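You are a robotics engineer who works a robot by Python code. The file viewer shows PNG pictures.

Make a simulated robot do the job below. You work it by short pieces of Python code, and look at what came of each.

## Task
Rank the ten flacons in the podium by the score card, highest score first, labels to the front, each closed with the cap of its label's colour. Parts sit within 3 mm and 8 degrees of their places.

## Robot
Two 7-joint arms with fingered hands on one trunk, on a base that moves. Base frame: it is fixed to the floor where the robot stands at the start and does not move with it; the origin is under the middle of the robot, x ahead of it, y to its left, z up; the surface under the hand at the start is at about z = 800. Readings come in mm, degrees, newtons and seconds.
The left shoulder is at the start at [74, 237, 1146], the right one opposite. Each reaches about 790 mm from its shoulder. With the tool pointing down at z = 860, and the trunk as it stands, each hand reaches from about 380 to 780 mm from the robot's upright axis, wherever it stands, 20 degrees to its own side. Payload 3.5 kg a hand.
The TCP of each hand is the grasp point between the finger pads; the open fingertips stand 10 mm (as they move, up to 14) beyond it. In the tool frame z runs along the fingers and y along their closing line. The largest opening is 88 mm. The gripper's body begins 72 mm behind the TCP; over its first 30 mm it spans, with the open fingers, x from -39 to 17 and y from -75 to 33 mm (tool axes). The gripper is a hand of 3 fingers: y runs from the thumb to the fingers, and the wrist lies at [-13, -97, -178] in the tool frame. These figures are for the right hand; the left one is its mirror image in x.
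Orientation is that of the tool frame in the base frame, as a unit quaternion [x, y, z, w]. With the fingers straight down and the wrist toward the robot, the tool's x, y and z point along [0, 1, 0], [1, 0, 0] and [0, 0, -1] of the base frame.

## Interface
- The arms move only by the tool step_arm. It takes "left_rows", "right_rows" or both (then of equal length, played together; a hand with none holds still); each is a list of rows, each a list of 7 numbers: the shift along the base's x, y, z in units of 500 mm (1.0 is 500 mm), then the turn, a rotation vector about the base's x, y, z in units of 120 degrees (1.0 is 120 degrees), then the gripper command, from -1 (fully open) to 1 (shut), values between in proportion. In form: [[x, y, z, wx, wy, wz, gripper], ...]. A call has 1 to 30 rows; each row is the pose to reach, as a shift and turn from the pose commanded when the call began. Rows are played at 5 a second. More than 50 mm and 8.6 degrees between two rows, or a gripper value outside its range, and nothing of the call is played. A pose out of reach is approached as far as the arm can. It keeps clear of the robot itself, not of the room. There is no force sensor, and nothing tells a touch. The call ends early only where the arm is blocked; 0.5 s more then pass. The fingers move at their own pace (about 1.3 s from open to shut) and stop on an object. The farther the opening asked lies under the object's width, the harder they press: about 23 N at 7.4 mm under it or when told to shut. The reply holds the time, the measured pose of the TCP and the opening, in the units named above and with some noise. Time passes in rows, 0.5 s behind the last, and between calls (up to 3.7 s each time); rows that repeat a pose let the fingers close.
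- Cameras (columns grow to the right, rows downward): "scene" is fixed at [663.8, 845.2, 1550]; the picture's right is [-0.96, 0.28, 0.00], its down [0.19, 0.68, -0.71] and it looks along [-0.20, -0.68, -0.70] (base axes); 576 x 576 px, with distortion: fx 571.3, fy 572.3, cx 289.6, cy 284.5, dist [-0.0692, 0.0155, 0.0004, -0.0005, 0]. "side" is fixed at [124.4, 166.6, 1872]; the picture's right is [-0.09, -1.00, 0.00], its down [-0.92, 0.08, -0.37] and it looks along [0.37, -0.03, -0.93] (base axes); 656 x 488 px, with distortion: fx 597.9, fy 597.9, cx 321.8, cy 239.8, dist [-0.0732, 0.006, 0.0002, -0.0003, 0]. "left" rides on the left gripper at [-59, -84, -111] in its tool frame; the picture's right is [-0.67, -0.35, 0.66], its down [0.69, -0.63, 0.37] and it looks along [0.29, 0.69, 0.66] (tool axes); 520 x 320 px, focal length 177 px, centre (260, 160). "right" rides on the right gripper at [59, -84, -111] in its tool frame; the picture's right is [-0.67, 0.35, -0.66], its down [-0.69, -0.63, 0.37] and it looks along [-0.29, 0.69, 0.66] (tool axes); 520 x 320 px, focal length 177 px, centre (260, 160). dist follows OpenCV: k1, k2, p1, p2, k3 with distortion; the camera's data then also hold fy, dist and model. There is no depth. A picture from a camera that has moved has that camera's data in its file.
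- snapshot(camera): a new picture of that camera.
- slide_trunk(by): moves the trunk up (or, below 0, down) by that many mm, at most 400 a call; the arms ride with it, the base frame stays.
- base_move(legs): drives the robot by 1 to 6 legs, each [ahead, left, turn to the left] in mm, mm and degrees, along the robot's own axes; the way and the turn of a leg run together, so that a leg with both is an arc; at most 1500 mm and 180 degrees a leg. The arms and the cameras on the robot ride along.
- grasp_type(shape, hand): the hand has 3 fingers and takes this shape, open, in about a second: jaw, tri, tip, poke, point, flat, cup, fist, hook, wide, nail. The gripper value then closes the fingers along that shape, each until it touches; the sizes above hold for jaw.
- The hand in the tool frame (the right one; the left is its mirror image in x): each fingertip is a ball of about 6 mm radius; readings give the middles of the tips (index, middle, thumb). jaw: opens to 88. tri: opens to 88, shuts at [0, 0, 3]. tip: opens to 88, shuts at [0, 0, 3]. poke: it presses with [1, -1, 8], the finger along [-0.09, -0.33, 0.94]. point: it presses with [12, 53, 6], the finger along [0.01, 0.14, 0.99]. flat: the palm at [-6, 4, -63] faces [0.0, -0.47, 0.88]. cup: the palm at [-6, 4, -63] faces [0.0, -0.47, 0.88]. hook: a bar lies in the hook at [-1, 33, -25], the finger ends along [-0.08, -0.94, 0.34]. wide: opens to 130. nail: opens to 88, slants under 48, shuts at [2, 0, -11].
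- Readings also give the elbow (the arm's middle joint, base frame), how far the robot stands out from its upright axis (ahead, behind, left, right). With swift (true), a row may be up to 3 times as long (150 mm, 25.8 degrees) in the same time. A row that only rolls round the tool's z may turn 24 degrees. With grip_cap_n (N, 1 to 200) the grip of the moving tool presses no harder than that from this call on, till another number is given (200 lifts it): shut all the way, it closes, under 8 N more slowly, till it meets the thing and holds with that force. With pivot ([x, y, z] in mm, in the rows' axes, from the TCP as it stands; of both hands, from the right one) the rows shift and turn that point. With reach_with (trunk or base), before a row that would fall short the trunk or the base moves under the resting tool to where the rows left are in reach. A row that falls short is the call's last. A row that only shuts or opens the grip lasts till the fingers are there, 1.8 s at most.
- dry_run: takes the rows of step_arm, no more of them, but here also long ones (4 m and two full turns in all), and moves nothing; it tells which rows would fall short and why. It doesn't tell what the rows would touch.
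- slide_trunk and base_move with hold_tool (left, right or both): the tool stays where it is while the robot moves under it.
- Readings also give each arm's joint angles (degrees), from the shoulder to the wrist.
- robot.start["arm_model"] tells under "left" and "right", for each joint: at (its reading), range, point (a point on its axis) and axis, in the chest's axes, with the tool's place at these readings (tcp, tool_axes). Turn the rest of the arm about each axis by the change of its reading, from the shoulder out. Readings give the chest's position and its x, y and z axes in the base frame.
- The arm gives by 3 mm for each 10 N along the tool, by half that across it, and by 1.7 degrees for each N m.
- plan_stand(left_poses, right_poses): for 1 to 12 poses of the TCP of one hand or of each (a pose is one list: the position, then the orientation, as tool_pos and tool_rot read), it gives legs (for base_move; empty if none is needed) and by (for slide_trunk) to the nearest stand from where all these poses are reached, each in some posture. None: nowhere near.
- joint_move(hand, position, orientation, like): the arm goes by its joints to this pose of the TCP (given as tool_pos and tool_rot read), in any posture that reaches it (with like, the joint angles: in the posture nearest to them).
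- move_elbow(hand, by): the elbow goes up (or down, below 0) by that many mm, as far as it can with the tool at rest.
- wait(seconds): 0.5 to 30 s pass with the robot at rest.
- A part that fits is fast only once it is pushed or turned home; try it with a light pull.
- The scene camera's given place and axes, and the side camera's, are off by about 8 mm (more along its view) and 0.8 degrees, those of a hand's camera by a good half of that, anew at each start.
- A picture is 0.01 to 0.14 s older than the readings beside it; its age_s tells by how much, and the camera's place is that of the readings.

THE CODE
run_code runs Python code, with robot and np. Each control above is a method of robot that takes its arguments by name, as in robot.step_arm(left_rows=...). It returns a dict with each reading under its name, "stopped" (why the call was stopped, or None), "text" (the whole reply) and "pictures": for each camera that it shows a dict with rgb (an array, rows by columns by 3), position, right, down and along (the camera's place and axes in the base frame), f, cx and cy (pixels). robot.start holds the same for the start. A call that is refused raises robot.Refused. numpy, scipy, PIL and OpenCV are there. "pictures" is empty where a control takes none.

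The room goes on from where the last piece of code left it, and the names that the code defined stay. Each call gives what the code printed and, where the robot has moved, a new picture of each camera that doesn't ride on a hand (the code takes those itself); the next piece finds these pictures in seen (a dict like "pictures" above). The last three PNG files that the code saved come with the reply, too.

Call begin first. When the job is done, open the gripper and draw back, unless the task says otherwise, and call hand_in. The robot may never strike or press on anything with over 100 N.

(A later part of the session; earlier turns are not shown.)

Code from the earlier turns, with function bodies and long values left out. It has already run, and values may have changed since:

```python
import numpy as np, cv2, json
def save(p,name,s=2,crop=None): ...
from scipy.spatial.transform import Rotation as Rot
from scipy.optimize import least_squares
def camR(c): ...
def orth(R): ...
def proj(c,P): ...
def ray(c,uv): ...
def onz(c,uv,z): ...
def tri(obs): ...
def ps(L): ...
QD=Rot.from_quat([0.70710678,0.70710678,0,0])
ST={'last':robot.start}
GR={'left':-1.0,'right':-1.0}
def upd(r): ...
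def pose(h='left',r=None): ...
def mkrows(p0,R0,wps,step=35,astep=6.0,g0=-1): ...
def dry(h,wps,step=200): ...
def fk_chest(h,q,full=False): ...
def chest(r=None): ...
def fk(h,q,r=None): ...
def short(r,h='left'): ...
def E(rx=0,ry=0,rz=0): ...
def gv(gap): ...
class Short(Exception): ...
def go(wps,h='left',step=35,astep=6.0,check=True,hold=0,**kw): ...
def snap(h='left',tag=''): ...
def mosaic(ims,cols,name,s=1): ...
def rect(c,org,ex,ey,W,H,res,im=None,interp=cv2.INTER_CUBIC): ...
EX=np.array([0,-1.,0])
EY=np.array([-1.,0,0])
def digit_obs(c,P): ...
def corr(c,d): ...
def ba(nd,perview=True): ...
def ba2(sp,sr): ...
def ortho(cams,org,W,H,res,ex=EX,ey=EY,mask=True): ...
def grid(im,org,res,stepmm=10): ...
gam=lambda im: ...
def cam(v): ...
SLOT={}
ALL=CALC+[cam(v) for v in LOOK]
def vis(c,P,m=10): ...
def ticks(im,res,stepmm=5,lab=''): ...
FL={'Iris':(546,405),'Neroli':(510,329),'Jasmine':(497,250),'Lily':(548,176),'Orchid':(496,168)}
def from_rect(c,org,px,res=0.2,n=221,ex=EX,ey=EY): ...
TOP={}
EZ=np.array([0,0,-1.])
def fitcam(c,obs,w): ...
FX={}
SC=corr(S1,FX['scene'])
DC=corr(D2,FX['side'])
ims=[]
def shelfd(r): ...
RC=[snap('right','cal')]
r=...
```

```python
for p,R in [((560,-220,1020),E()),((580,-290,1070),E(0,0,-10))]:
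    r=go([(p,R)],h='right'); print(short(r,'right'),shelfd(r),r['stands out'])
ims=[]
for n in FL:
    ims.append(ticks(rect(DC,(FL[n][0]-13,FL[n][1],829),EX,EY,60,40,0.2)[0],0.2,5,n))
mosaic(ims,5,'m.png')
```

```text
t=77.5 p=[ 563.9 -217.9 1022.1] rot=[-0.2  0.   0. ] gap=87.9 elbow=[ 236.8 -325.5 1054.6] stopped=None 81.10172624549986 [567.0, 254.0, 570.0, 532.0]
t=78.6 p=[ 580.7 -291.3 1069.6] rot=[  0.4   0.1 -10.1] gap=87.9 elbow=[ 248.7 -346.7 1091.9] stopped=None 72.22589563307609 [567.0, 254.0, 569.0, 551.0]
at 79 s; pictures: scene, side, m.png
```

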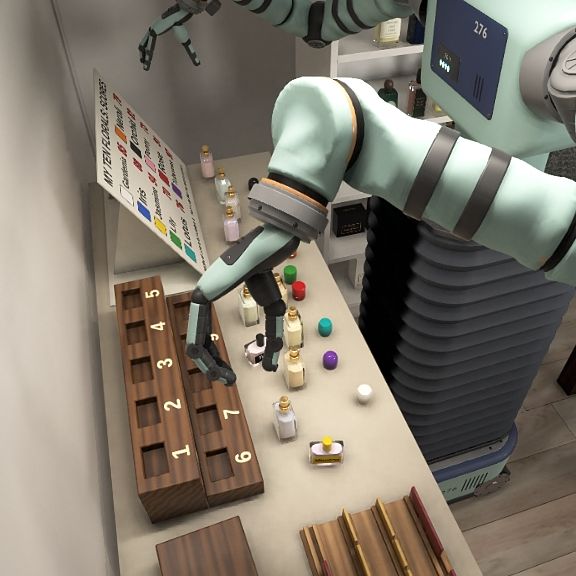

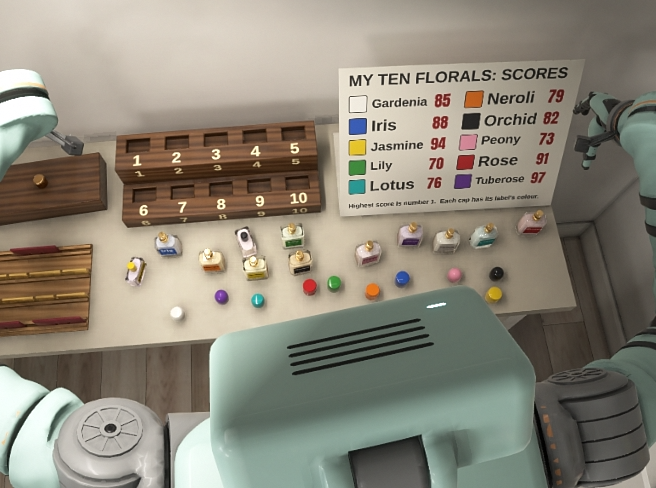

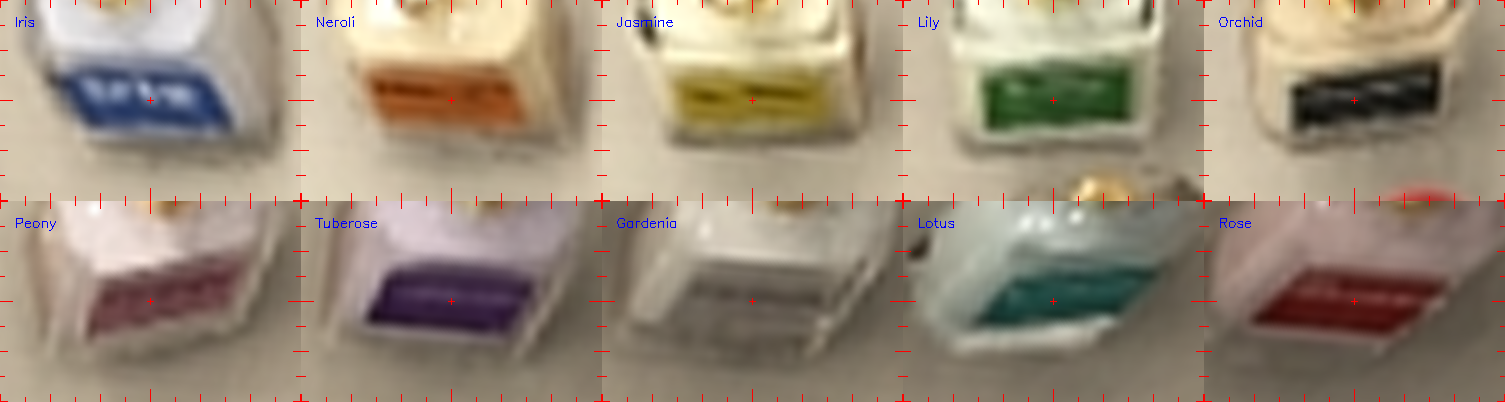

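```python
r=upd(robot.move_elbow(hand='right',by=-45)); print(short(r,'right'),shelfd(r))
YAW={'Iris':-2,'Neroli':-2.5,'Jasmine':-0.5,'Lily':3.5,'Orchid':9.5,'Peony':13,'Tuberose':-5,'Gardenia':-4,'Lotus':6,'Rose':-6}
ZT=800.3
def circ(r,z,n=32): 
    a=np.linspace(0,2*np.pi,n+1); return np.stack([r*np.cos(a),r*np.sin(a),np.full(n+1,z)],1)
def flacon_lines():
    a,b=13,20.3; L=[]
    for z in (0,58.5): L.append(np.array([[-a,-b,z],[-a,b,z],[a,b,z],[a,-b,z],[-a,-b,z]]))
    for sx in(-a,a):
        for sy in(-b,b): L.append(np.array([[sx,sy,0],[sx,sy,58.5]]))
    L.append(np.array([[-a,-15,14.7],[-a,15,14.7],[-a,15,42.5],[-a,-15,42.5],[-a,-15,14.7]]))
    L.append(circ(6.2,79.2)); return L
FLL=flacon_lines()
def xf(L,P,R): return [R.apply(l)+np.array(P) for l in L]
def Rz(a): return Rot.from_euler('z',a,degrees=True)
def pocket_lines(k):
    a,b=14.4,21.7; return [np.array([[-a,-b,0],[-a,b,0],[a,b,0],[a,-b,0],[-a,-b,0]])+SLOT[k]]
def closeup(c,P,size=110,px=480,lines=(),up=(0,0,1),lab=''):
    """virtual camera at c's place looking at P; size = mm across at P"""
    P=np.array(P,float); d=P-c['position']; D=np.linalg.norm(d); d/=D
    up=np.array(up,float)
    if abs(d@up)>0.97: up=np.array([1.,0,0])
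    ex=np.cross(d,up); ex/=np.linalg.norm(ex); ey=np.cross(d,ex)
    res=size/px; im=rect(c,P,ex,ey,size,size,res)[0].copy(); n=im.shape[0]
    for item in lines:
        L,col=item
        for l in L:
            X=l-c['position']; t=D/(X@d); u=(X@ex)*t/res+(n-1)/2; v=(X@ey)*t/res+(n-1)/2
            cv2.polylines(im,[np.round(np.stack([u,v],1)*16).astype(np.int32)],False,col,1,cv2.LINE_AA,4)
    if lab: cv2.putText(im,lab,(6,16),0,0.5,(255,0,0),1)
    return im
def fixed(nm): return corr(robot.snapshot(camera=nm)['pictures'][nm],FX[nm])
RED=(255,0,0);CY=(0,255,255);GRN=(0,255,0)
r=go([((600,380,1080),E(),gv(52))]); print(short(r))
r=go([((560,100,1000),E(0,0,-5)),((534.5,-42,930),E(0,0,-5))]); print(short(r),r['left_joint angles'])
v=snap(); c=cam(v); n='Tuberose'; P=np.array([*FL[n],ZT])
mosaic([closeup(c,P+(0,0,45),lines=[(xf(FLL,P,Rz(YAW[n])),RED)]),closeup(c,P+(0,0,45)),closeup(fixed('scene'),P+(0,0,70),200)],3,'m.png')
```

```text
t=79.6 p=[ 581.5 -290.9 1070.1] rot=[  0.1   0.2 -10. ] gap=87.9 elbow=[ 276.2 -286.9 1043.7] stopped=None 135.20003698224346
t=81.8 p=[ 599.3  381.4 1081.2] rot=[ 0.2 -0.2 -0.3] gap=51.5 elbow=[ 319.   613.5 1207.1] stopped=None
t=85.2 p=[535.8 -42.  929.3] rot=[ 0.1 -0.2 -4.8] gap=51.5 elbow=[ 406.3  264.4 1129.5] stopped=None [71.7, -4.0, -74.5, 73.3, 58.5, -102.2, 118.0]
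at 86 s; pictures: scene, side, m.png
```

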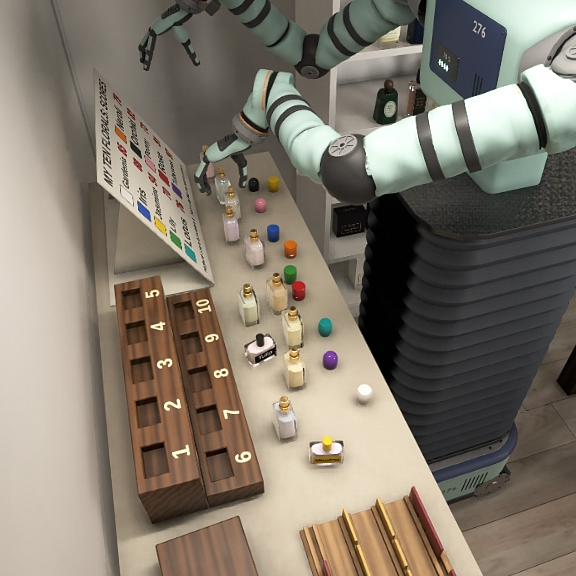

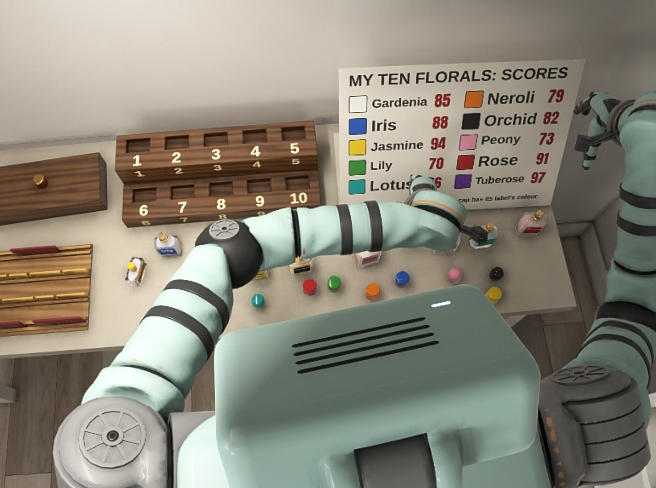

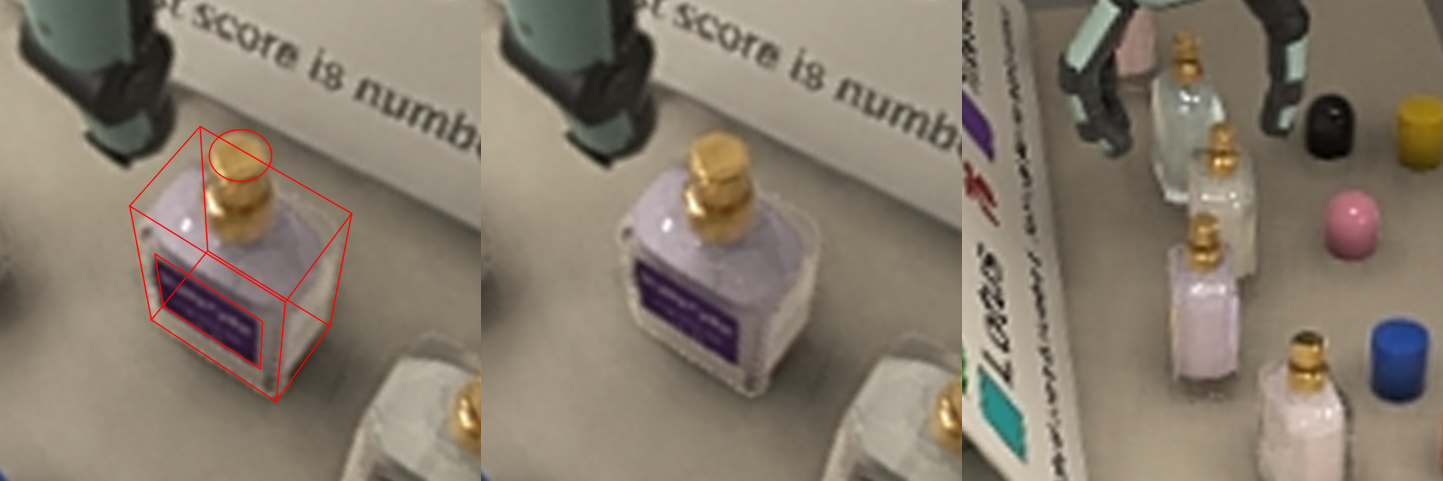

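```python
def settle(p,R,h='left',tol=0.45,atol=0.3,n=3):
    p=np.array(p,float)
    for i in range(n):
        pm,Rm=pose(h)
        if np.linalg.norm(pm-p)<tol and np.degrees((R*Rm.inv()).magnitude())<atol: break
        go([(p,R)],h=h,check=False,hold=1)
    return ST['last']
def grip(g,h='left',hold=2,**kw):
    GR[h]=g; return upd(robot.step_arm(**{h+'_rows':[[0,0,0,0,0,0,float(g)]]*(1+hold)},**kw))
def rel(d,h='left',step=8,hold=0,**kw):
    d=np.array(d,float); n=max(1,int(np.ceil(np.linalg.norm(d)/step)))
    rows=[[*map(float,d*i/n/500),0,0,0,float(GR[h])] for i in range(1,n+1)]; rows+=[rows[-1]]*hold
    r=upd(robot.step_arm(**{h+'_rows':rows},**kw))
    if r['stopped']: print('STOPPED',r['stopped'])
    return r
FL['Tuberose']=(534.0,-41.7); P=np.array([*FL[n],ZT]); R=E(0,0,-5)
r=go([(P+(0,0,85),R)],step=20); r=settle(P+(0,0,85),R); print(short(r))
r=go([(P+(0,0,48),R)],step=10); print(short(r)); r=settle(P+(0,0,48),R); print(short(r),r['left_fingertips'])
va=snap()
r=grip(1); print(short(r),r['left_fingertips'])
vb=snap()
mosaic([closeup(cam(v),P+(0,0,45),lines=[(xf(FLL,P,Rz(YAW[n])),RED)]) for v in (va,vb)]+[closeup(fixed('scene'),P+(0,0,50),150)],3,'m.png')
```

```text
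t=88.4 p=[533.8 -43.8 885.4] rot=[ 0.  -0.3 -5.1] gap=51.5 elbow=[ 409.9  252.3 1151.4] stopped=None
t=89.7 p=[533.7 -40.  849.5] rot=[-0.1  0.2 -5.1] gap=51.5 elbow=[ 400.5  250.9 1132.8] stopped=None
t=92.3 p=[532.7 -41.9 847.8] rot=[-0.1  0.1 -5.1] gap=51.5 elbow=[ 396.9  250.2 1131.4] stopped=None [[-5.1, 32.0, 3.0], [8.8, 31.9, 3.4], [0.5, -32.6, 3.4]]
t=95.7 p=[532.6 -41.9 847.8] rot=[-0.1  0.1 -5.2] gap=0.0 elbow=[ 396.9  250.2 1131.4] stopped=None [[-4.3, -0.6, 1.7], [10.0, 0.2, 1.8], [1.4, 1.7, 0.0]]
at 97 s; pictures: scene, side, m.png
```

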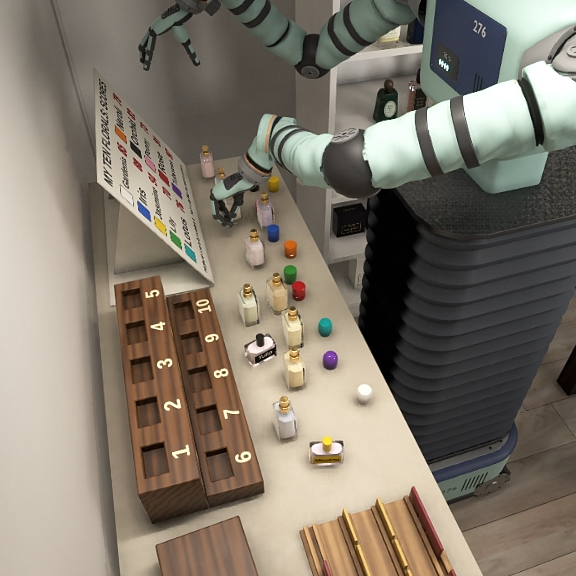

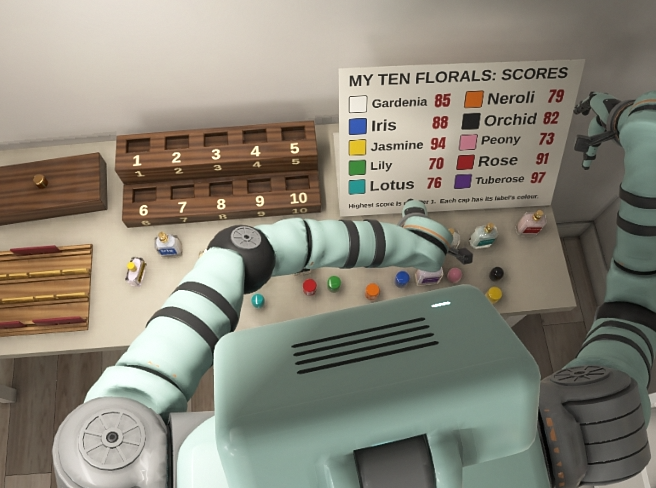

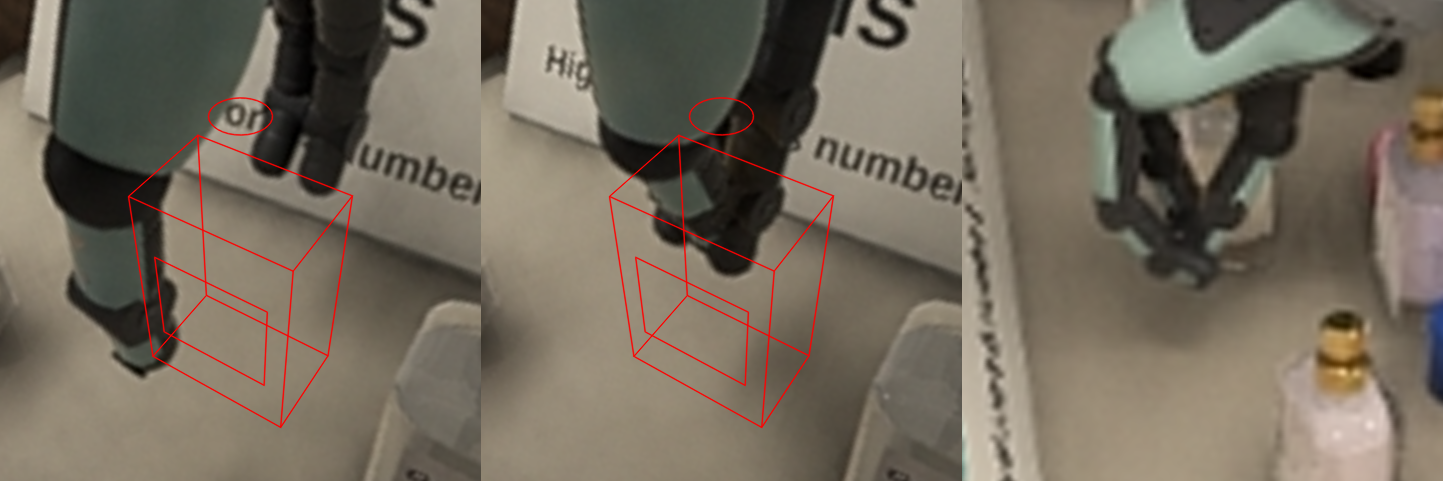

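```python
r=rel((0,0,90),step=20); print(short(r))
r=go([((540,-20,1000),E(0,0,-5),gv(52))]); v1=snap()
r=go([((580,200,1050),E()),((600,480,1120),E())]); print(short(r))
Sn=fixed('scene'); Dn=fixed('side')
a=rect(DC,(490,60,815),EX,EY,900,240,0.6)[0]; b=rect(Dn,(490,60,815),EX,EY,900,240,0.6)[0]
mosaic([a,b],1,'m.png')
save(v1,'l.png',2)
mosaic([closeup(S,(490,-60,830),330,640) for S in (SC,Sn)],2,'s.png')
```

```text
t=98.3 p=[536.1 -39.1 937.6] rot=[-0.1  0.1 -5.2] gap=0.0 elbow=[ 425.7  264.8 1179.7] stopped=None
t=104.5 p=[ 600.3  479.3 1114.6] rot=[ 0.1 -0.2  0.5] gap=54.3 elbow=[ 260.   648.1 1307.6] stopped=None
at 104 s; pictures: scene, side, m.png, l.png, s.png
```

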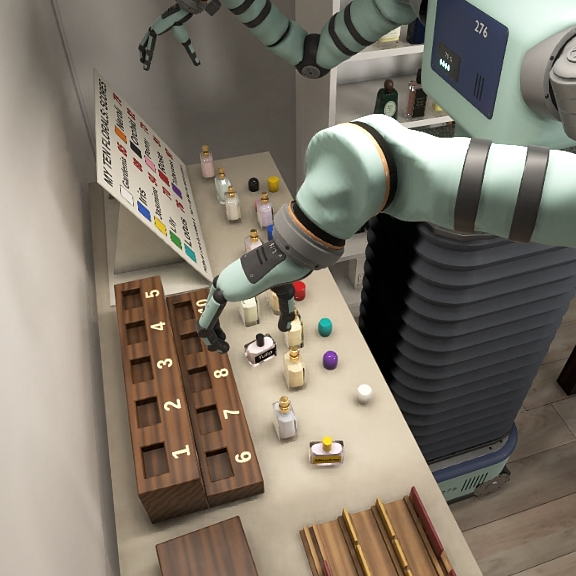

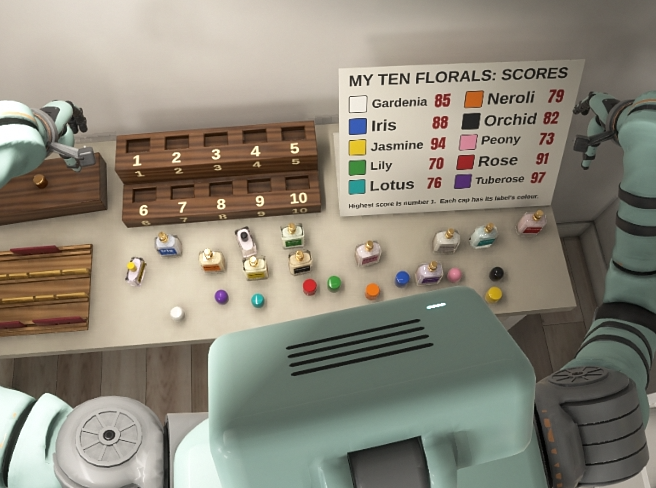

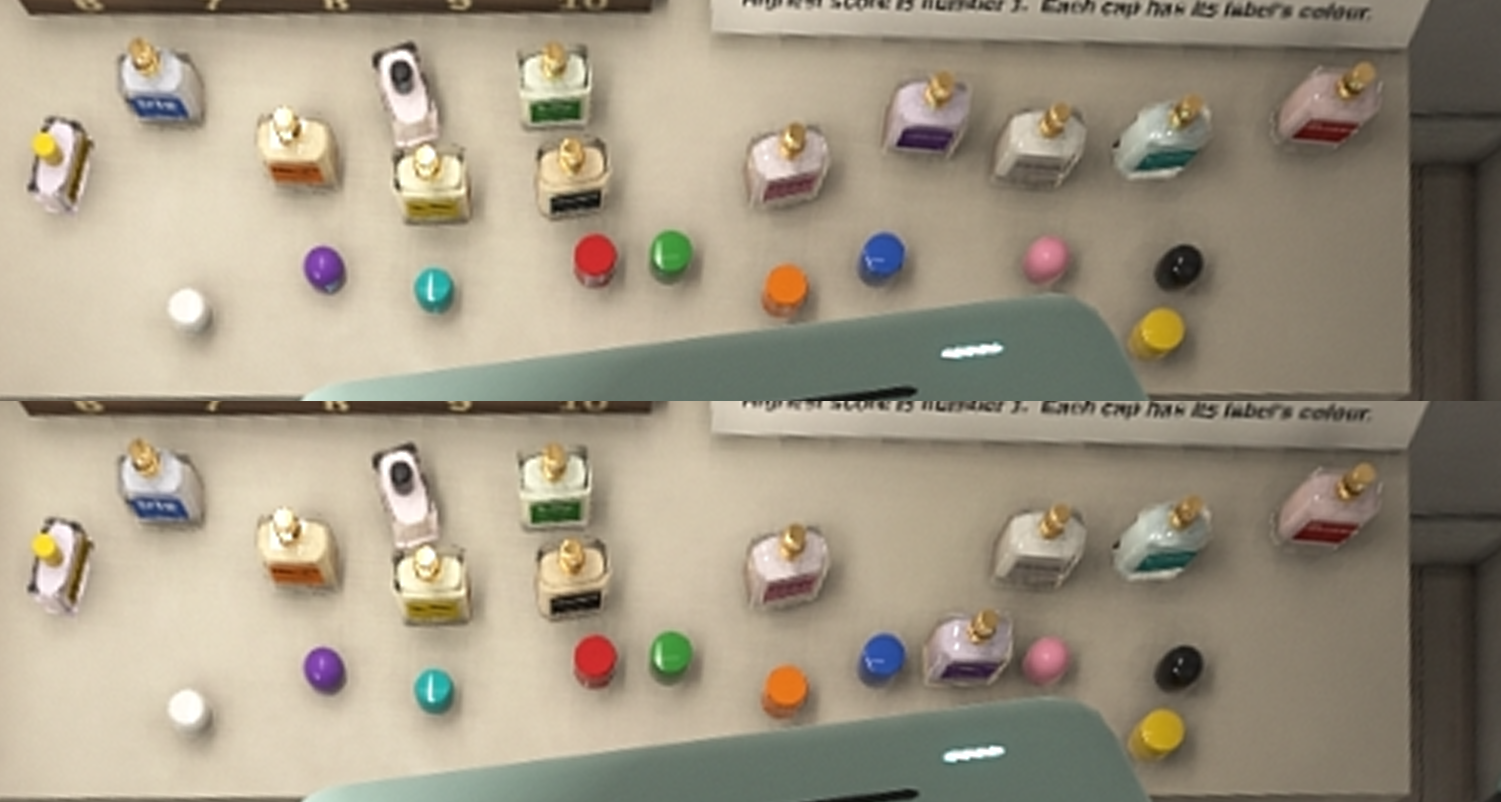

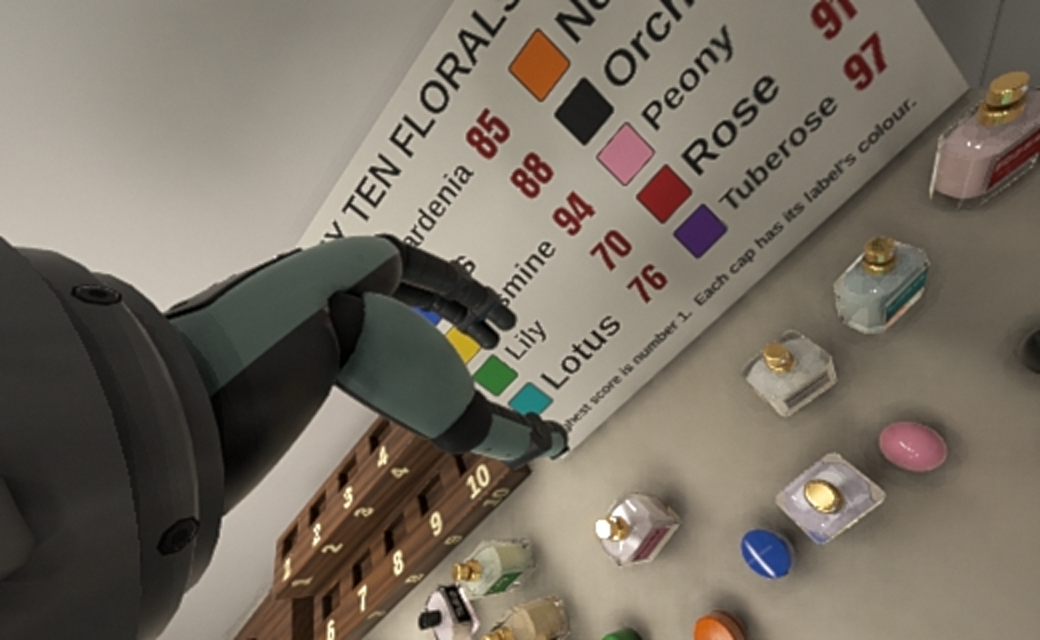

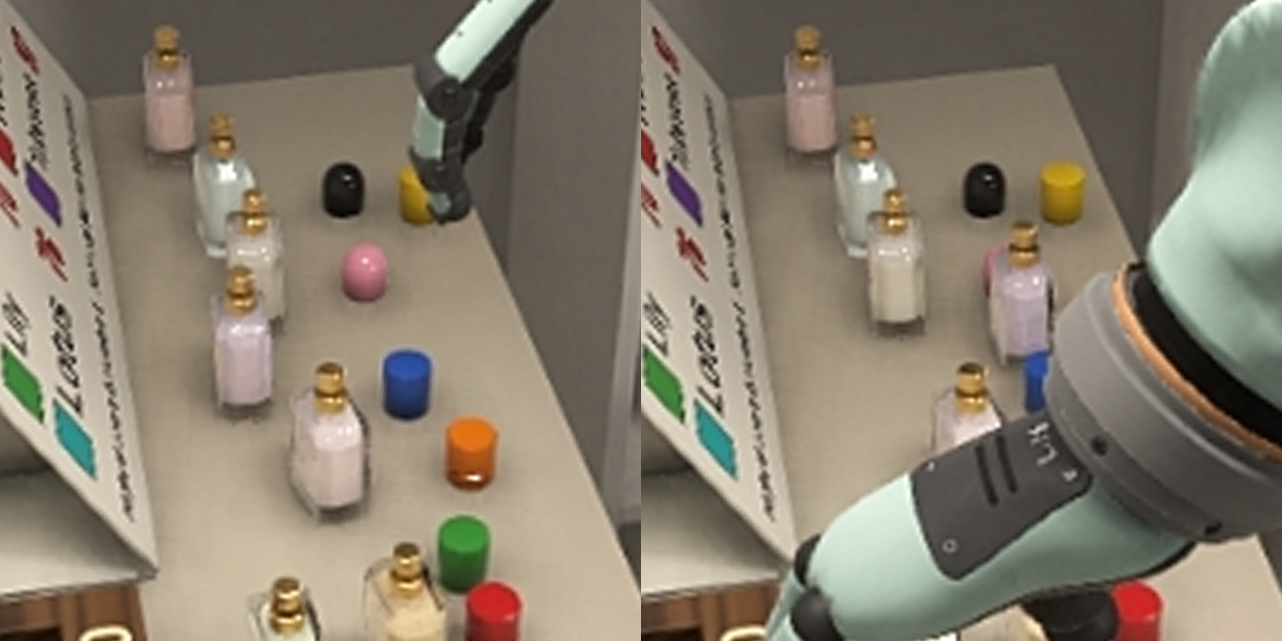

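```python
r=go([((680,400,1020),E())]); print(short(r))
for i in range(2): r=upd(robot.wait(seconds=0.5)); print('wait',pose()[0])
p0=pose()[0]; cum=np.zeros(3)
for d in [(0,0,-20),(0,0,-10),(1,0,0),(1,0,0),(1,0,0),(-1,0,0),(-1,0,0),(-1,0,0),(0,1,0),(0,1,0),(0,1,0),(0,-1,0),(0,-1,0),(0,-1,0),(0,0,-1),(0,0,-1),(0,0,1),(0,0,1),(0,0,30),(0,0,-30)]:
    r=rel(d,step=10); cum+=d; print(d,'err',pose()[0]-p0-cum, r['t'])
```

```text
t=106.5 p=[ 680.1  401.5 1022.3] rot=[ 0.  -0.2  0. ] gap=54.3 elbow=[ 354.8  589.8 1239.1] stopped=None
wait [ 679.9  401.6 1022.4]
wait [ 679.7  401.6 1022.5]
(0, 0, -20) err [-1.1 -2.2  0.7] 108.4
(0, 0, -10) err [-0.5 -1.5  1.2] 109.1
(1, 0, 0) err [ 1.6 -0.9  1.5] 109.6
(1, 0, 0) err [ 0.7 -0.8  1.1] 110.0
(1, 0, 0) err [ 1.2 -0.8  0.4] 110.7
(-1, 0, 0) err [ 1.  -2.2 -0.4] 111.1
(-1, 0, 0) err [ 2.8 -1.8 -2.2] 111.5
(-1, 0, 0) err [ 1.4 -2.6 -2.1] 112.1
(0, 1, 0) err [ 0.5 -1.3 -0.3] 112.6
(0, 1, 0) err [ 1.4 -1.1 -0.7] 113.2
(0, 1, 0) err [ 1.6 -1.8 -0.4] 113.7
(0, -1, 0) err [ 1.6 -0.8 -0.3] 113.9
(0, -1, 0) err [ 3.1 -1.   0.8] 114.4
(0, -1, 0) err [ 2.4 -1.3 -0.2] 115.0
(0, 0, -1) err [ 1.9 -1.9  0. ] 115.5
(0, 0, -1) err [ 2.9 -1.2  0.4] 116.0
(0, 0, 1) err [ 2.  -2.4  0.2] 116.7
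(0, 0, 1) err [ 2.3 -2.4 -0.4] 117.0
(0, 0, 30) err [ 0.6 -3.5 -0.6] 117.8
(0, 0, -30) err [ 1.7 -3.2 -1.9] 118.8
at 119 s; pictures: scene, side
```

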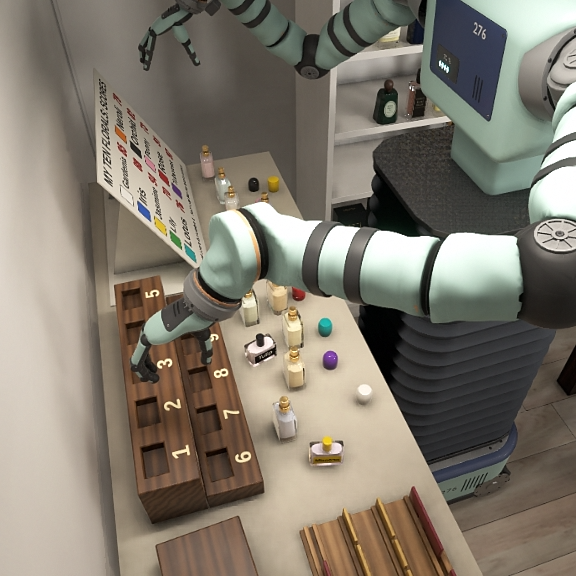

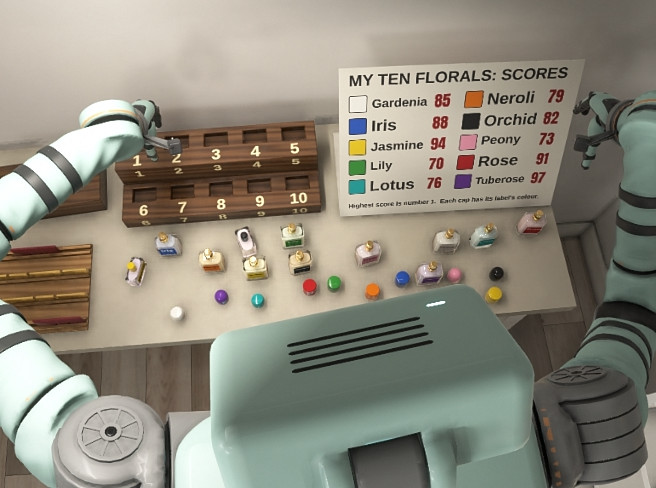

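```python
def test(d,step,hold,N=6):
    es=[]
    for i in range(N):
        s=1 if i%2==0 else -1
        p0=pose()[0]; t0=ST['last']['t']; r=rel(np.array(d)*s,step=step,hold=hold); es.append(pose()[0]-p0-np.array(d)*s)
    es=np.array(es); print(d,step,hold,'rms',np.sqrt((es**2).mean(0)).round(2).tolist(),'dt',round(r['t']-t0,1),es.round(1).tolist())
test((0,0,0),1,0)
test((0.2,0,0),1,0)
test((0.5,0,0),1,0)
test((1,0,0),0.2,0)
test((1,0,0),1,4)
test((0,0,10),1,0)
test((0,0,10),5,4)
```

```text
(0, 0, 0) 1 0 rms [0.04, 0.09, 0.15] dt 0.3 [[0.0, -0.2, 0.3], [0.1, 0.0, 0.1], [0.0, -0.1, 0.1], [0.0, 0.0, -0.1], [0.0, 0.0, 0.1], [0.0, 0.0, 0.0]]
(0.2, 0, 0) 1 0 rms [0.5, 0.57, 0.79] dt 0.7 [[-0.2, 0.0, 0.0], [0.2, 0.0, 0.0], [0.1, 1.3, 1.3], [0.5, 0.1, -0.5], [-0.4, -0.4, -0.3], [-1.0, -0.3, 1.3]]
(0.5, 0, 0) 1 0 rms [0.55, 0.55, 0.9] dt 0.4 [[-0.2, 0.3, -0.2], [0.3, 1.1, -1.6], [0.3, 0.0, 1.3], [-0.6, -0.6, 0.4], [-0.5, 0.1, 0.0], [1.0, 0.4, -0.6]]
(1, 0, 0) 0.2 0 rms [0.57, 1.67, 1.28] dt 1.1 [[0.0, -1.7, -0.3], [-0.1, 2.0, 1.5], [-0.7, -2.1, -2.6], [0.1, 2.2, 0.8], [-0.5, -0.2, -0.1], [1.1, 0.7, -0.2]]
(1, 0, 0) 1 4 rms [1.41, 0.84, 1.01] dt 1.1 [[-0.9, -0.1, 0.0], [1.0, 0.0, 0.0], [2.3, -1.2, 0.5], [-1.5, -1.1, -1.4], [-0.3, 1.2, 1.7], [1.6, -0.3, -1.0]]
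(0, 0, 10) 1 0 rms [1.47, 0.4, 1.31] dt 2.3 [[-1.9, -0.2, 2.3], [-2.0, -0.2, -1.3], [2.1, 0.6, -0.1], [-0.4, 0.4, -0.5], [0.7, -0.3, 0.4], [-0.6, 0.5, 1.7]]
(0, 0, 10) 5 4 rms [0.57, 0.95, 1.67] dt 1.3 [[-0.8, -0.9, -2.7], [0.7, 0.6, 2.2], [0.5, 1.3, -1.0], [-0.4, 0.1, -1.3], [-0.5, -1.4, 1.3], [0.4, 0.8, -0.4]]
at 161 s; pictures: scene, side
```

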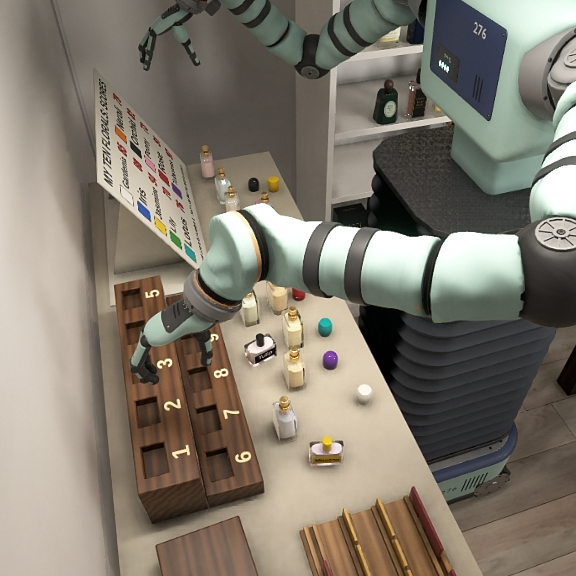

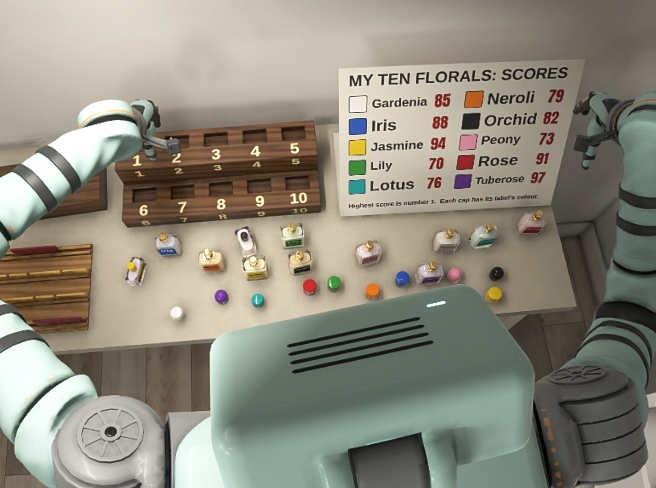

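```python
def step1(p,R,h='left',**kw):
    p0,R0=pose(h); d=np.array(p,float)-p0; w=(R*R0.inv()).as_rotvec(degrees=True)
    assert np.linalg.norm(d)<30 and np.linalg.norm(w)<8,(d,w)
    r=upd(robot.step_arm(**{h+'_rows':[[*map(float,d/500),*map(float,w/120),float(GR[h])]]},**kw))
    if r['stopped']: print('STOPPED',r['stopped']); raise Short(r['stopped'])
    return r
def settle(p,R,h='left',tol=0.6,ztol=1.2,atol=0.5,n=12):
    p=np.array(p,float)
    for i in range(n):
        pm,Rm=pose(h); e=pm-p
        if np.linalg.norm(e[:2])<tol and abs(e[2])<ztol and np.degrees((R*Rm.inv()).magnitude())<atol: break
        step1(p,R,h)
    return ST['last']
def servo(p,R,h='left',step=8):
    """straight line in single corrected rows"""
    p=np.array(p,float); p0=pose(h)[0]; n=max(1,int(np.ceil(abs(p[2]-p0[2])/step)))
    for i in range(1,n+1): r=step1((p[0],p[1],p0[2]+(p[2]-p0[2])*i/n),R,h)
    return r
def samp(c,uv):
    return cv2.remap(c['rgb'].astype(np.float32),uv[...,0].astype(np.float32),uv[...,1].astype(np.float32),cv2.INTER_CUBIC)
LAB=dict(a=13.0,w=15.0,z0=14.7,z1=42.5)
def label_pts():
    a,w,z0,z1=LAB['a'],LAB['w'],LAB['z0'],LAB['z1']; P=[];N=[]
    for t in np.linspace(-0.85,0.85,12):
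        zc=(z0+z1)/2+t*(z1-z0)/2
        P+=[(-a,t*w,z0),(-a,t*w,z1),(-a,-w,zc),(-a,w,zc)]; N+=[(0,0,-1),(0,0,1),(0,-1,0),(0,1,0)]
    return np.array(P,float),np.array(N,float)
def edge_search(c,Pw,Nw,rng,inside=None):
    """for model points Pw with outward directions Nw: edge pixel found along the image normal"""
    uv=proj(c,Pw); T=np.cross(Nw,np.cross(Nw,Pw-c['position'])) 
    return uv
def fit_label(cams,P,R,free=(0,1,5),rng=(5,3,2),prior=None,verbose=True,extra=None):
    """free: indices of (x,y,z,rx,ry,rz) in the flacon's frame, rotation about z=45"""
    Pm,Nm=label_pts(); x=np.zeros(6); C0=np.array([0,0,45.])
    def PR(x):
        Rx=Rot.from_rotvec(np.radians(x[3:])); return P+R.apply(x[:3]+C0-Rx.apply(C0)),R*Rx
    for rg in rng:
        Pc,Rc=PR(x); ob=[]
        for c in cams:
            Pw=Rc.apply(Pm)+Pc; Nw=Rc.apply(Nm); Tw=Rc.apply(np.cross(Nm,[1,0,0]))
            uv=proj(c,Pw); t=proj(c,Pw+Tw)-uv; t/=np.linalg.norm(t,axis=1)[:,None]; nn=np.stack([t[:,1],-t[:,0]],1)
            nn*=np.sign(((proj(c,Pw+Nw)-uv)*nn).sum(1))[:,None]
            g=np.array([(-LAB['a'],y,z) for y in np.linspace(-12,12,9) for z in np.linspace(18,39,8)])
            col=np.median(samp(c,proj(c,Rc.apply(g)+Pc)[None])[0],0)
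            s=np.arange(-rg-1.5,rg+1.51,0.25); prof=samp(c,uv[:,None]+s[None,:,None]*nn[:,None])
            dist=np.linalg.norm(prof-col,axis=2); dist=cv2.GaussianBlur(dist,(0,1),1.5,sigmaY=0.01)
            for i in range(len(uv)):
                d=dist[i]; gr=np.zeros_like(d); gr[3:-3]=d[6:]-d[:-6]
                sc=gr*np.exp(-np.roll(d,7)/40.)*np.exp(-(s/(rg*1.5))**2); sc[:7]=0; sc[-4:]=0
                j=int(np.argmax(sc))
                if gr[j]>12 and d[max(j-7,0)]<35:
                    w=np.clip(gr[j-3:j+4],0,None)**2; j2=(s[j-3:j+4]*w).sum()/w.sum()
                    ob.append((c,i,uv[i]+j2*nn[i],nn[i]))
        def res(y):
            xx=x.copy(); xx[list(free)]=y; Pc,Rc=PR(xx); Pw=Rc.apply(Pm)+Pc
            pr={id(c):proj(c,Pw) for c in cams}
            r=[((pr[id(c)][i]-u)@n_)/0.3 for c,i,u,n_ in ob]
            if extra: r+=list(extra(Pc,Rc))
            return np.array(r+list(y/np.array(prior or [10]*len(free))))
        s_=least_squares(res,x[list(free)],loss='soft_l1'); x[list(free)]=s_.x
    if verbose: print('fit n',len(ob),'med px',round(float(np.median(np.abs(s_.fun[:len(ob)])))*0.3,2) if ob else None,'x',x.round(2).tolist())
    return (*PR(x),len(ob))
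def yawof(R): return float(np.degrees(np.arctan2(*R.apply([1,0,0])[[1,0]])))
c=cam(v1); print(onz(c,(820/2,495/2),879.5),onz(Dn,(431.5,266),879.5))
FL['Tuberose']=tuple(onz(c,(820/2,495/2),879.5)[:2]); P=np.array([*FL[n],ZT])
r=go([((560,150,1000),E(0,0,-5)),(P+(0,0,125),E(0,0,-5))]); print(short(r))
v=snap(); c=cam(v)
P2,R2,k=fit_label([c],P,Rz(YAW[n])); print(P2,yawof(R2))
mosaic([closeup(c,P+(0,0,45),lines=[(xf(FLL,P2,R2),RED)]),closeup(c,P+(0,0,45)),closeup(Dn,P+(0,0,45),lines=[(xf(FLL,P2,R2),RED)])],3,'m.png')
```

```text
[454.9 -66.  879.5] [453.4 -62.8 879.5]
t=164.6 p=[454.3 -66.5 925.1] rot=[ 0.3  0.2 -4.8] gap=54.3 elbow=[ 401.7  230.5 1164.9] stopped=None
fit n 47 med px 0.19 x [-0.49, 0.14, 0.0, 0.0, 0.0, 7.88]
[454.4 -65.8 800.3] 2.8845483339385085
at 165 s; pictures: scene, side, m.png
```

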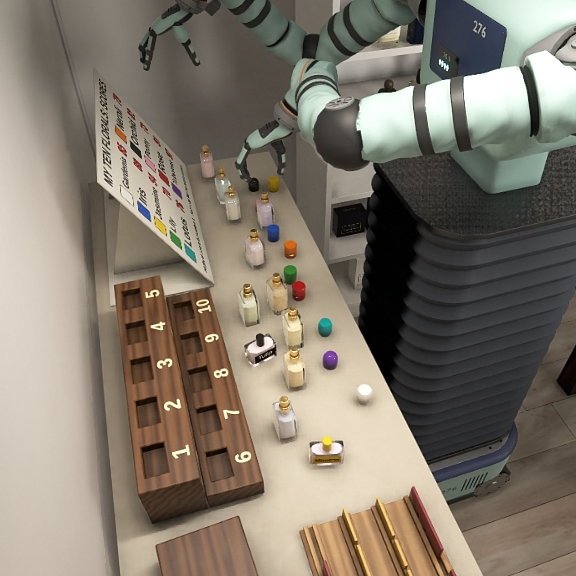

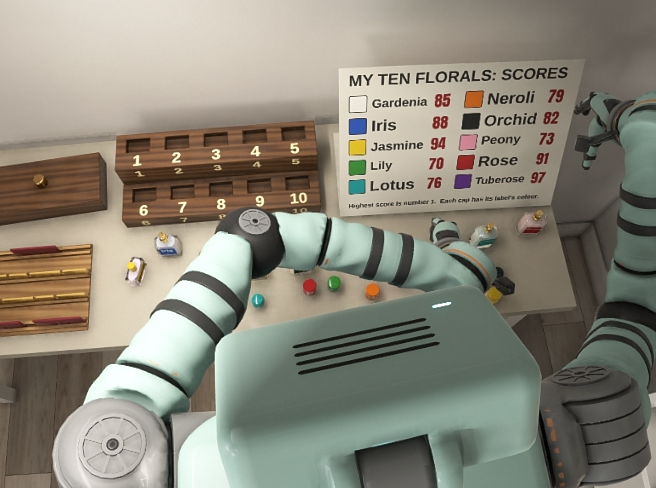

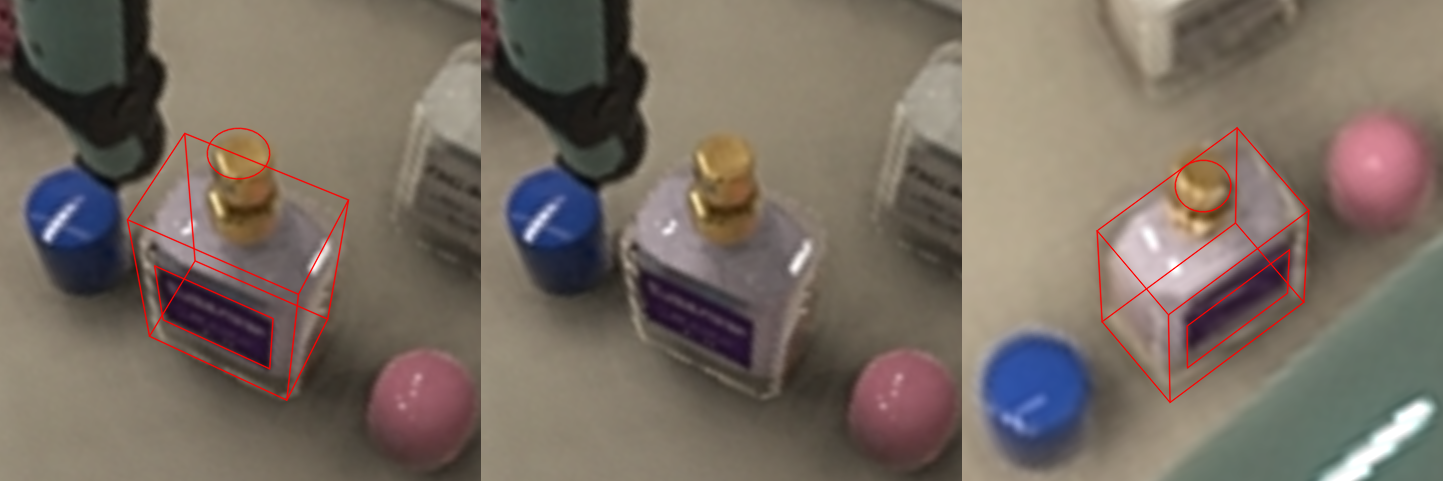

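```python
for nm,idx in [('Lily',[17,18]),('Iris',[14,15,16,17]),('Neroli',[16,17,14]),('Jasmine',[17])]:
    P0=np.array([*TOP[nm][:2],ZT])
    print(nm); Pf,Rf,k=fit_label([ALL[i] for i in idx],P0,Rz(YAW[nm]),free=(0,1,2,5))
ims=[]
for nm,i in [('Lily',17),('Lily',18),('Iris',15),('Neroli',16)]:
    P0=np.array([*TOP[nm][:2],ZT]); Pf,Rf,k=fit_label([ALL[i]],P0,Rz(YAW[nm]),free=(0,1,5)); ims.append(closeup(ALL[i],P0+(0,0,42),95,400,lines=[(xf(FLL,Pf,Rf),RED)]))
mosaic(ims,4,'m.png')
```

```text
Lily
fit n 92 med px 0.1 x [-0.11, -0.52, 0.27, 0.0, 0.0, -0.42]
Iris
fit n 157 med px 0.16 x [-1.14, -0.41, 1.64, 0.0, 0.0, 1.97]
Neroli
fit n 129 med px 0.19 x [-0.99, -0.06, 2.13, 0.0, 0.0, 0.3]
Jasmine
fit n 48 med px 0.2 x [-0.89, 0.07, 0.73, 0.0, 0.0, 1.51]
fit n 48 med px 0.08 x [0.1, -0.72, 0.0, 0.0, 0.0, -0.64]
fit n 44 med px 0.06 x [0.03, -0.44, 0.0, 0.0, 0.0, 0.14]
fit n 42 med px 0.06 x [-1.47, 0.21, 0.0, 0.0, 0.0, 2.03]
fit n 46 med px 0.07 x [-0.32, 0.04, 0.0, 0.0, 0.0, 0.74]
at 165 s; pictures: m.png
```

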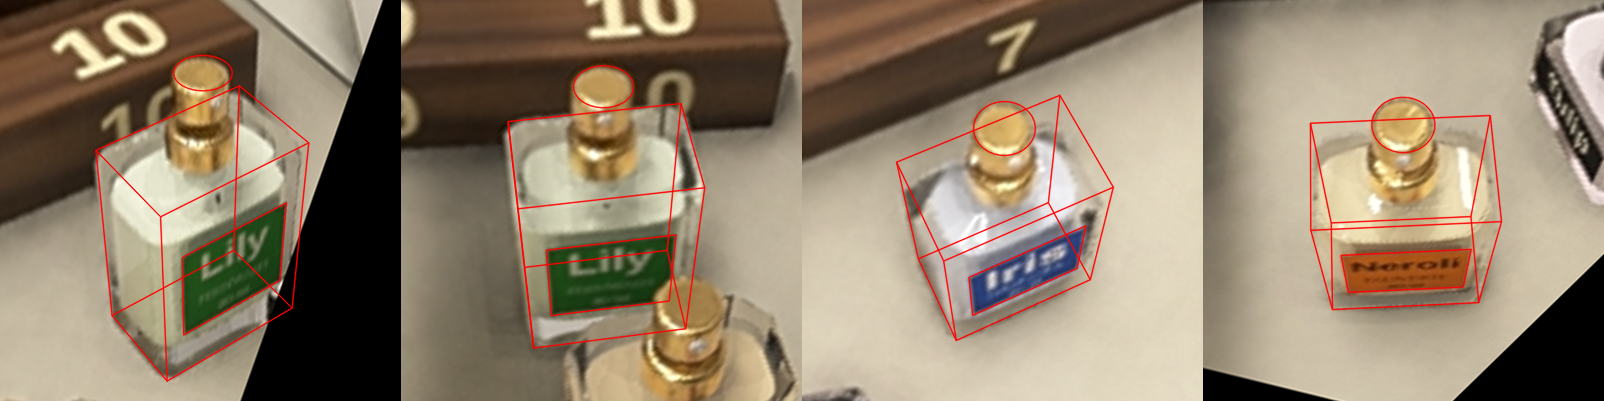

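```python
LAB.update(a=13.3,z0=15.2,z1=43.0)
def flacon_lines():
    a,b=13,20.2; L=[]
    for z in (0,56): L.append(np.array([[-a,-b,z],[-a,b,z],[a,b,z],[a,-b,z],[-a,-b,z]]))
    for sx in(-a,a):
        for sy in(-b,b): L.append(np.array([[sx,sy,0],[sx,sy,56]]))
    A=LAB['a']; L.append(np.array([[-A,-15,LAB['z0']],[-A,15,LAB['z0']],[-A,15,LAB['z1']],[-A,-15,LAB['z1']],[-A,-15,LAB['z0']]]))
    L.append(circ(6.0,79.0)); return L
FLL=flacon_lines()
def look_fl(P,Rf,free=(0,1,5),**kw):
    v=snap(); c=cam(v); P2,R2,k=fit_label([c],P,Rf,free=free,**kw)
    im=closeup(c,P2+R2.apply((0,0,42)),110,380,lines=[(xf(FLL,P2,R2),RED)])
    return P2,R2,k,im,v
P,Rf=P2,R2; R=E(0,0,yawof(Rf)); ims=[]
r=go([(P+(0,0,90),R)],step=20); settle(P+(0,0,90),R,tol=1.0,ztol=2)
P2,R2,k,im,v=look_fl(P,Rf); ims.append(im); print(P2,yawof(R2))
assert k>=25 and np.linalg.norm(P2-P)<3
P,Rf=P2,R2; R=E(0,0,yawof(Rf))
servo(P+(0,0,48),R,step=11); r=settle(P+(0,0,48),R,tol=0.8); print(short(r))
P2,R2,k,im,v=look_fl(P,Rf); ims.append(im); print(P2,yawof(R2))
if k>=20 and np.linalg.norm(P2-P)<3:
    r=grip(1); print(short(r),r['left_fingertips'])
    P3,R3,k,im,v=look_fl(P2,R2); ims.append(im); print(P3,yawof(R3))
ims.append(closeup(fixed('scene'),P+(0,0,50),150,380))
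mosaic(ims,4,'m.png')
```

```text
fit n 46 med px 0.08 x [1.13, -0.1, 0.0, 0.0, 0.0, -1.22]
[455.6 -65.9 800.3] 1.663763818318787
t=171.1 p=[455.9 -65.9 847.9] rot=[0.  0.  1.8] gap=54.3 elbow=[ 372.9  216.9 1119.4] stopped=None
fit n 40 med px 0.13 x [-0.55, -0.52, 0.0, 0.0, 0.0, -0.26]
[455.  -66.4 800.3] 1.403966494115907
t=173.8 p=[456.1 -65.9 848. ] rot=[0.  0.  1.8] gap=15.9 elbow=[ 374.1  216.6 1122.2] stopped=None [[-2.6, 13.8, 2.8], [10.8, 12.6, 4.0], [-0.1, -19.5, 3.0]]
fit n 41 med px 0.1 x [-2.87, -0.01, 0.0, 0.0, 0.0, 5.76]
[452.2 -66.5 800.3] 7.164938544834608
at 174 s; pictures: scene, side, m.png
```

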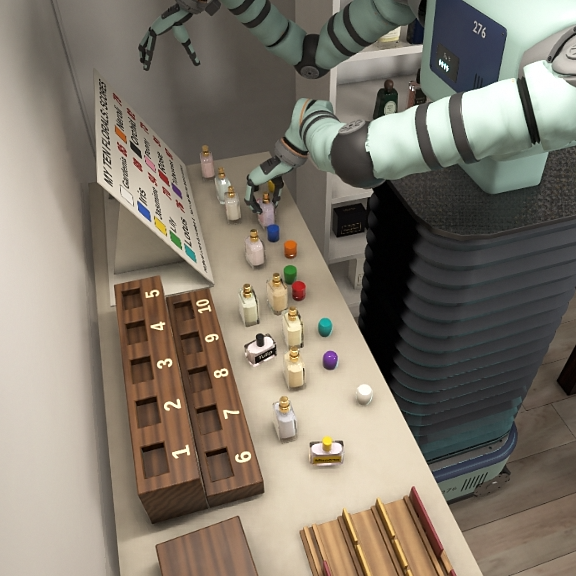

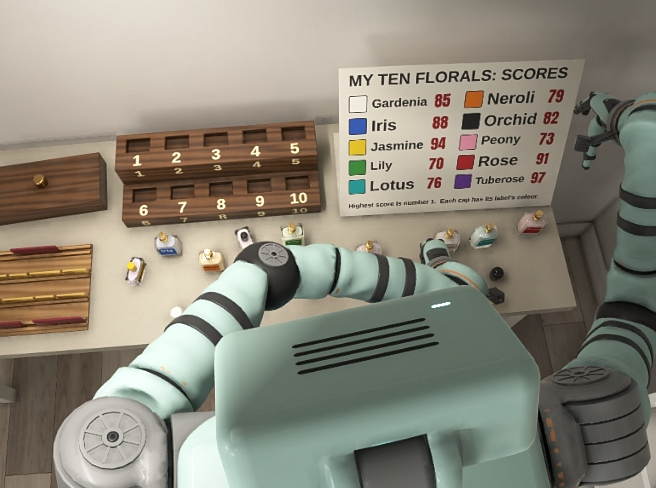

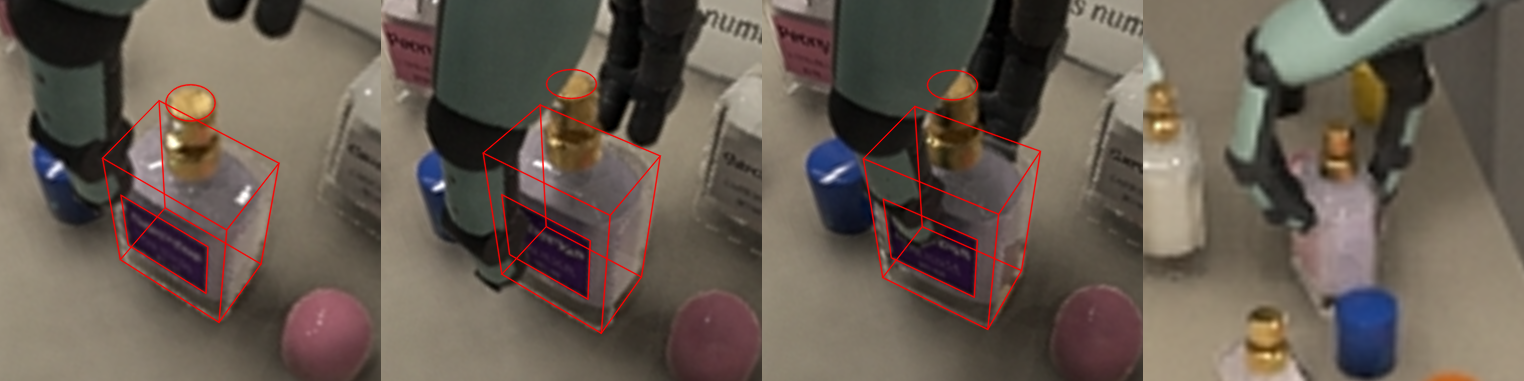

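```python
def inhand(P,Rf,h='left',v=None):
    p,R=(v['tp'],v['tR']) if v else pose(h); return R.inv().apply(P-p),R.inv()*Rf
def held(IH,h='left',v=None):
    p,R=(v['tp'],v['tR']) if v else pose(h); return p+R.apply(IH[0]),R*IH[1]
def tool_for(IH,P,Rf):
    R=Rf*IH[1].inv(); return np.array(P,float)-R.apply(IH[0]),R
IH=inhand(P3,R3,v=v)
r=rel((0,0,24),step=8); r=rel((0,0,96),step=24); print(short(r),r['left_fingertips'])
r=go([((520,100,1000),E()),((640,440,1000),E())]); print(short(r),r['left_fingertips'])
Ph,Rh=held(IH)
P4,R4,k,im,v=look_fl(Ph,Rh,free=(0,1,2,3,4,5),prior=[3,3,1.5,4,4,4])
Sn=fixed('scene'); Dn=fixed('side'); print(P4,R4.as_rotvec(degrees=True))
mosaic([closeup(cam(v),P4+(0,0,42),110,480,lines=[(xf(FLL,P4,R4),RED)]),closeup(Sn,P4+(0,0,42),110,480,lines=[(xf(FLL,P4,R4),RED)]),closeup(Sn,P4+(0,0,42),110,480)],3,'m.png')
```

```text
t=176.6 p=[457.3 -63.9 971.4] rot=[-0.1 -0.1  1.8] gap=15.6 elbow=[ 413.   218.8 1217. ] stopped=None [[-1.9, 12.7, 2.8], [10.8, 12.6, 4.0], [2.5, -19.8, 2.7]]
t=181.0 p=[638.  437.9 995.3] rot=[0.1 0.1 0. ] gap=15.6 elbow=[ 324.9  617.5 1267.6] stopped=None [[-1.9, 12.7, 2.8], [10.8, 12.6, 4.0], [0.9, -19.4, 1.4]]
fit n 37 med px 0.1 x [-0.71, -0.07, 2.67, 2.7, 0.1, -2.39]
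[633.  439.4 950.2] [2.8 0.3 3. ]
at 182 s; pictures: scene, side, m.png
```

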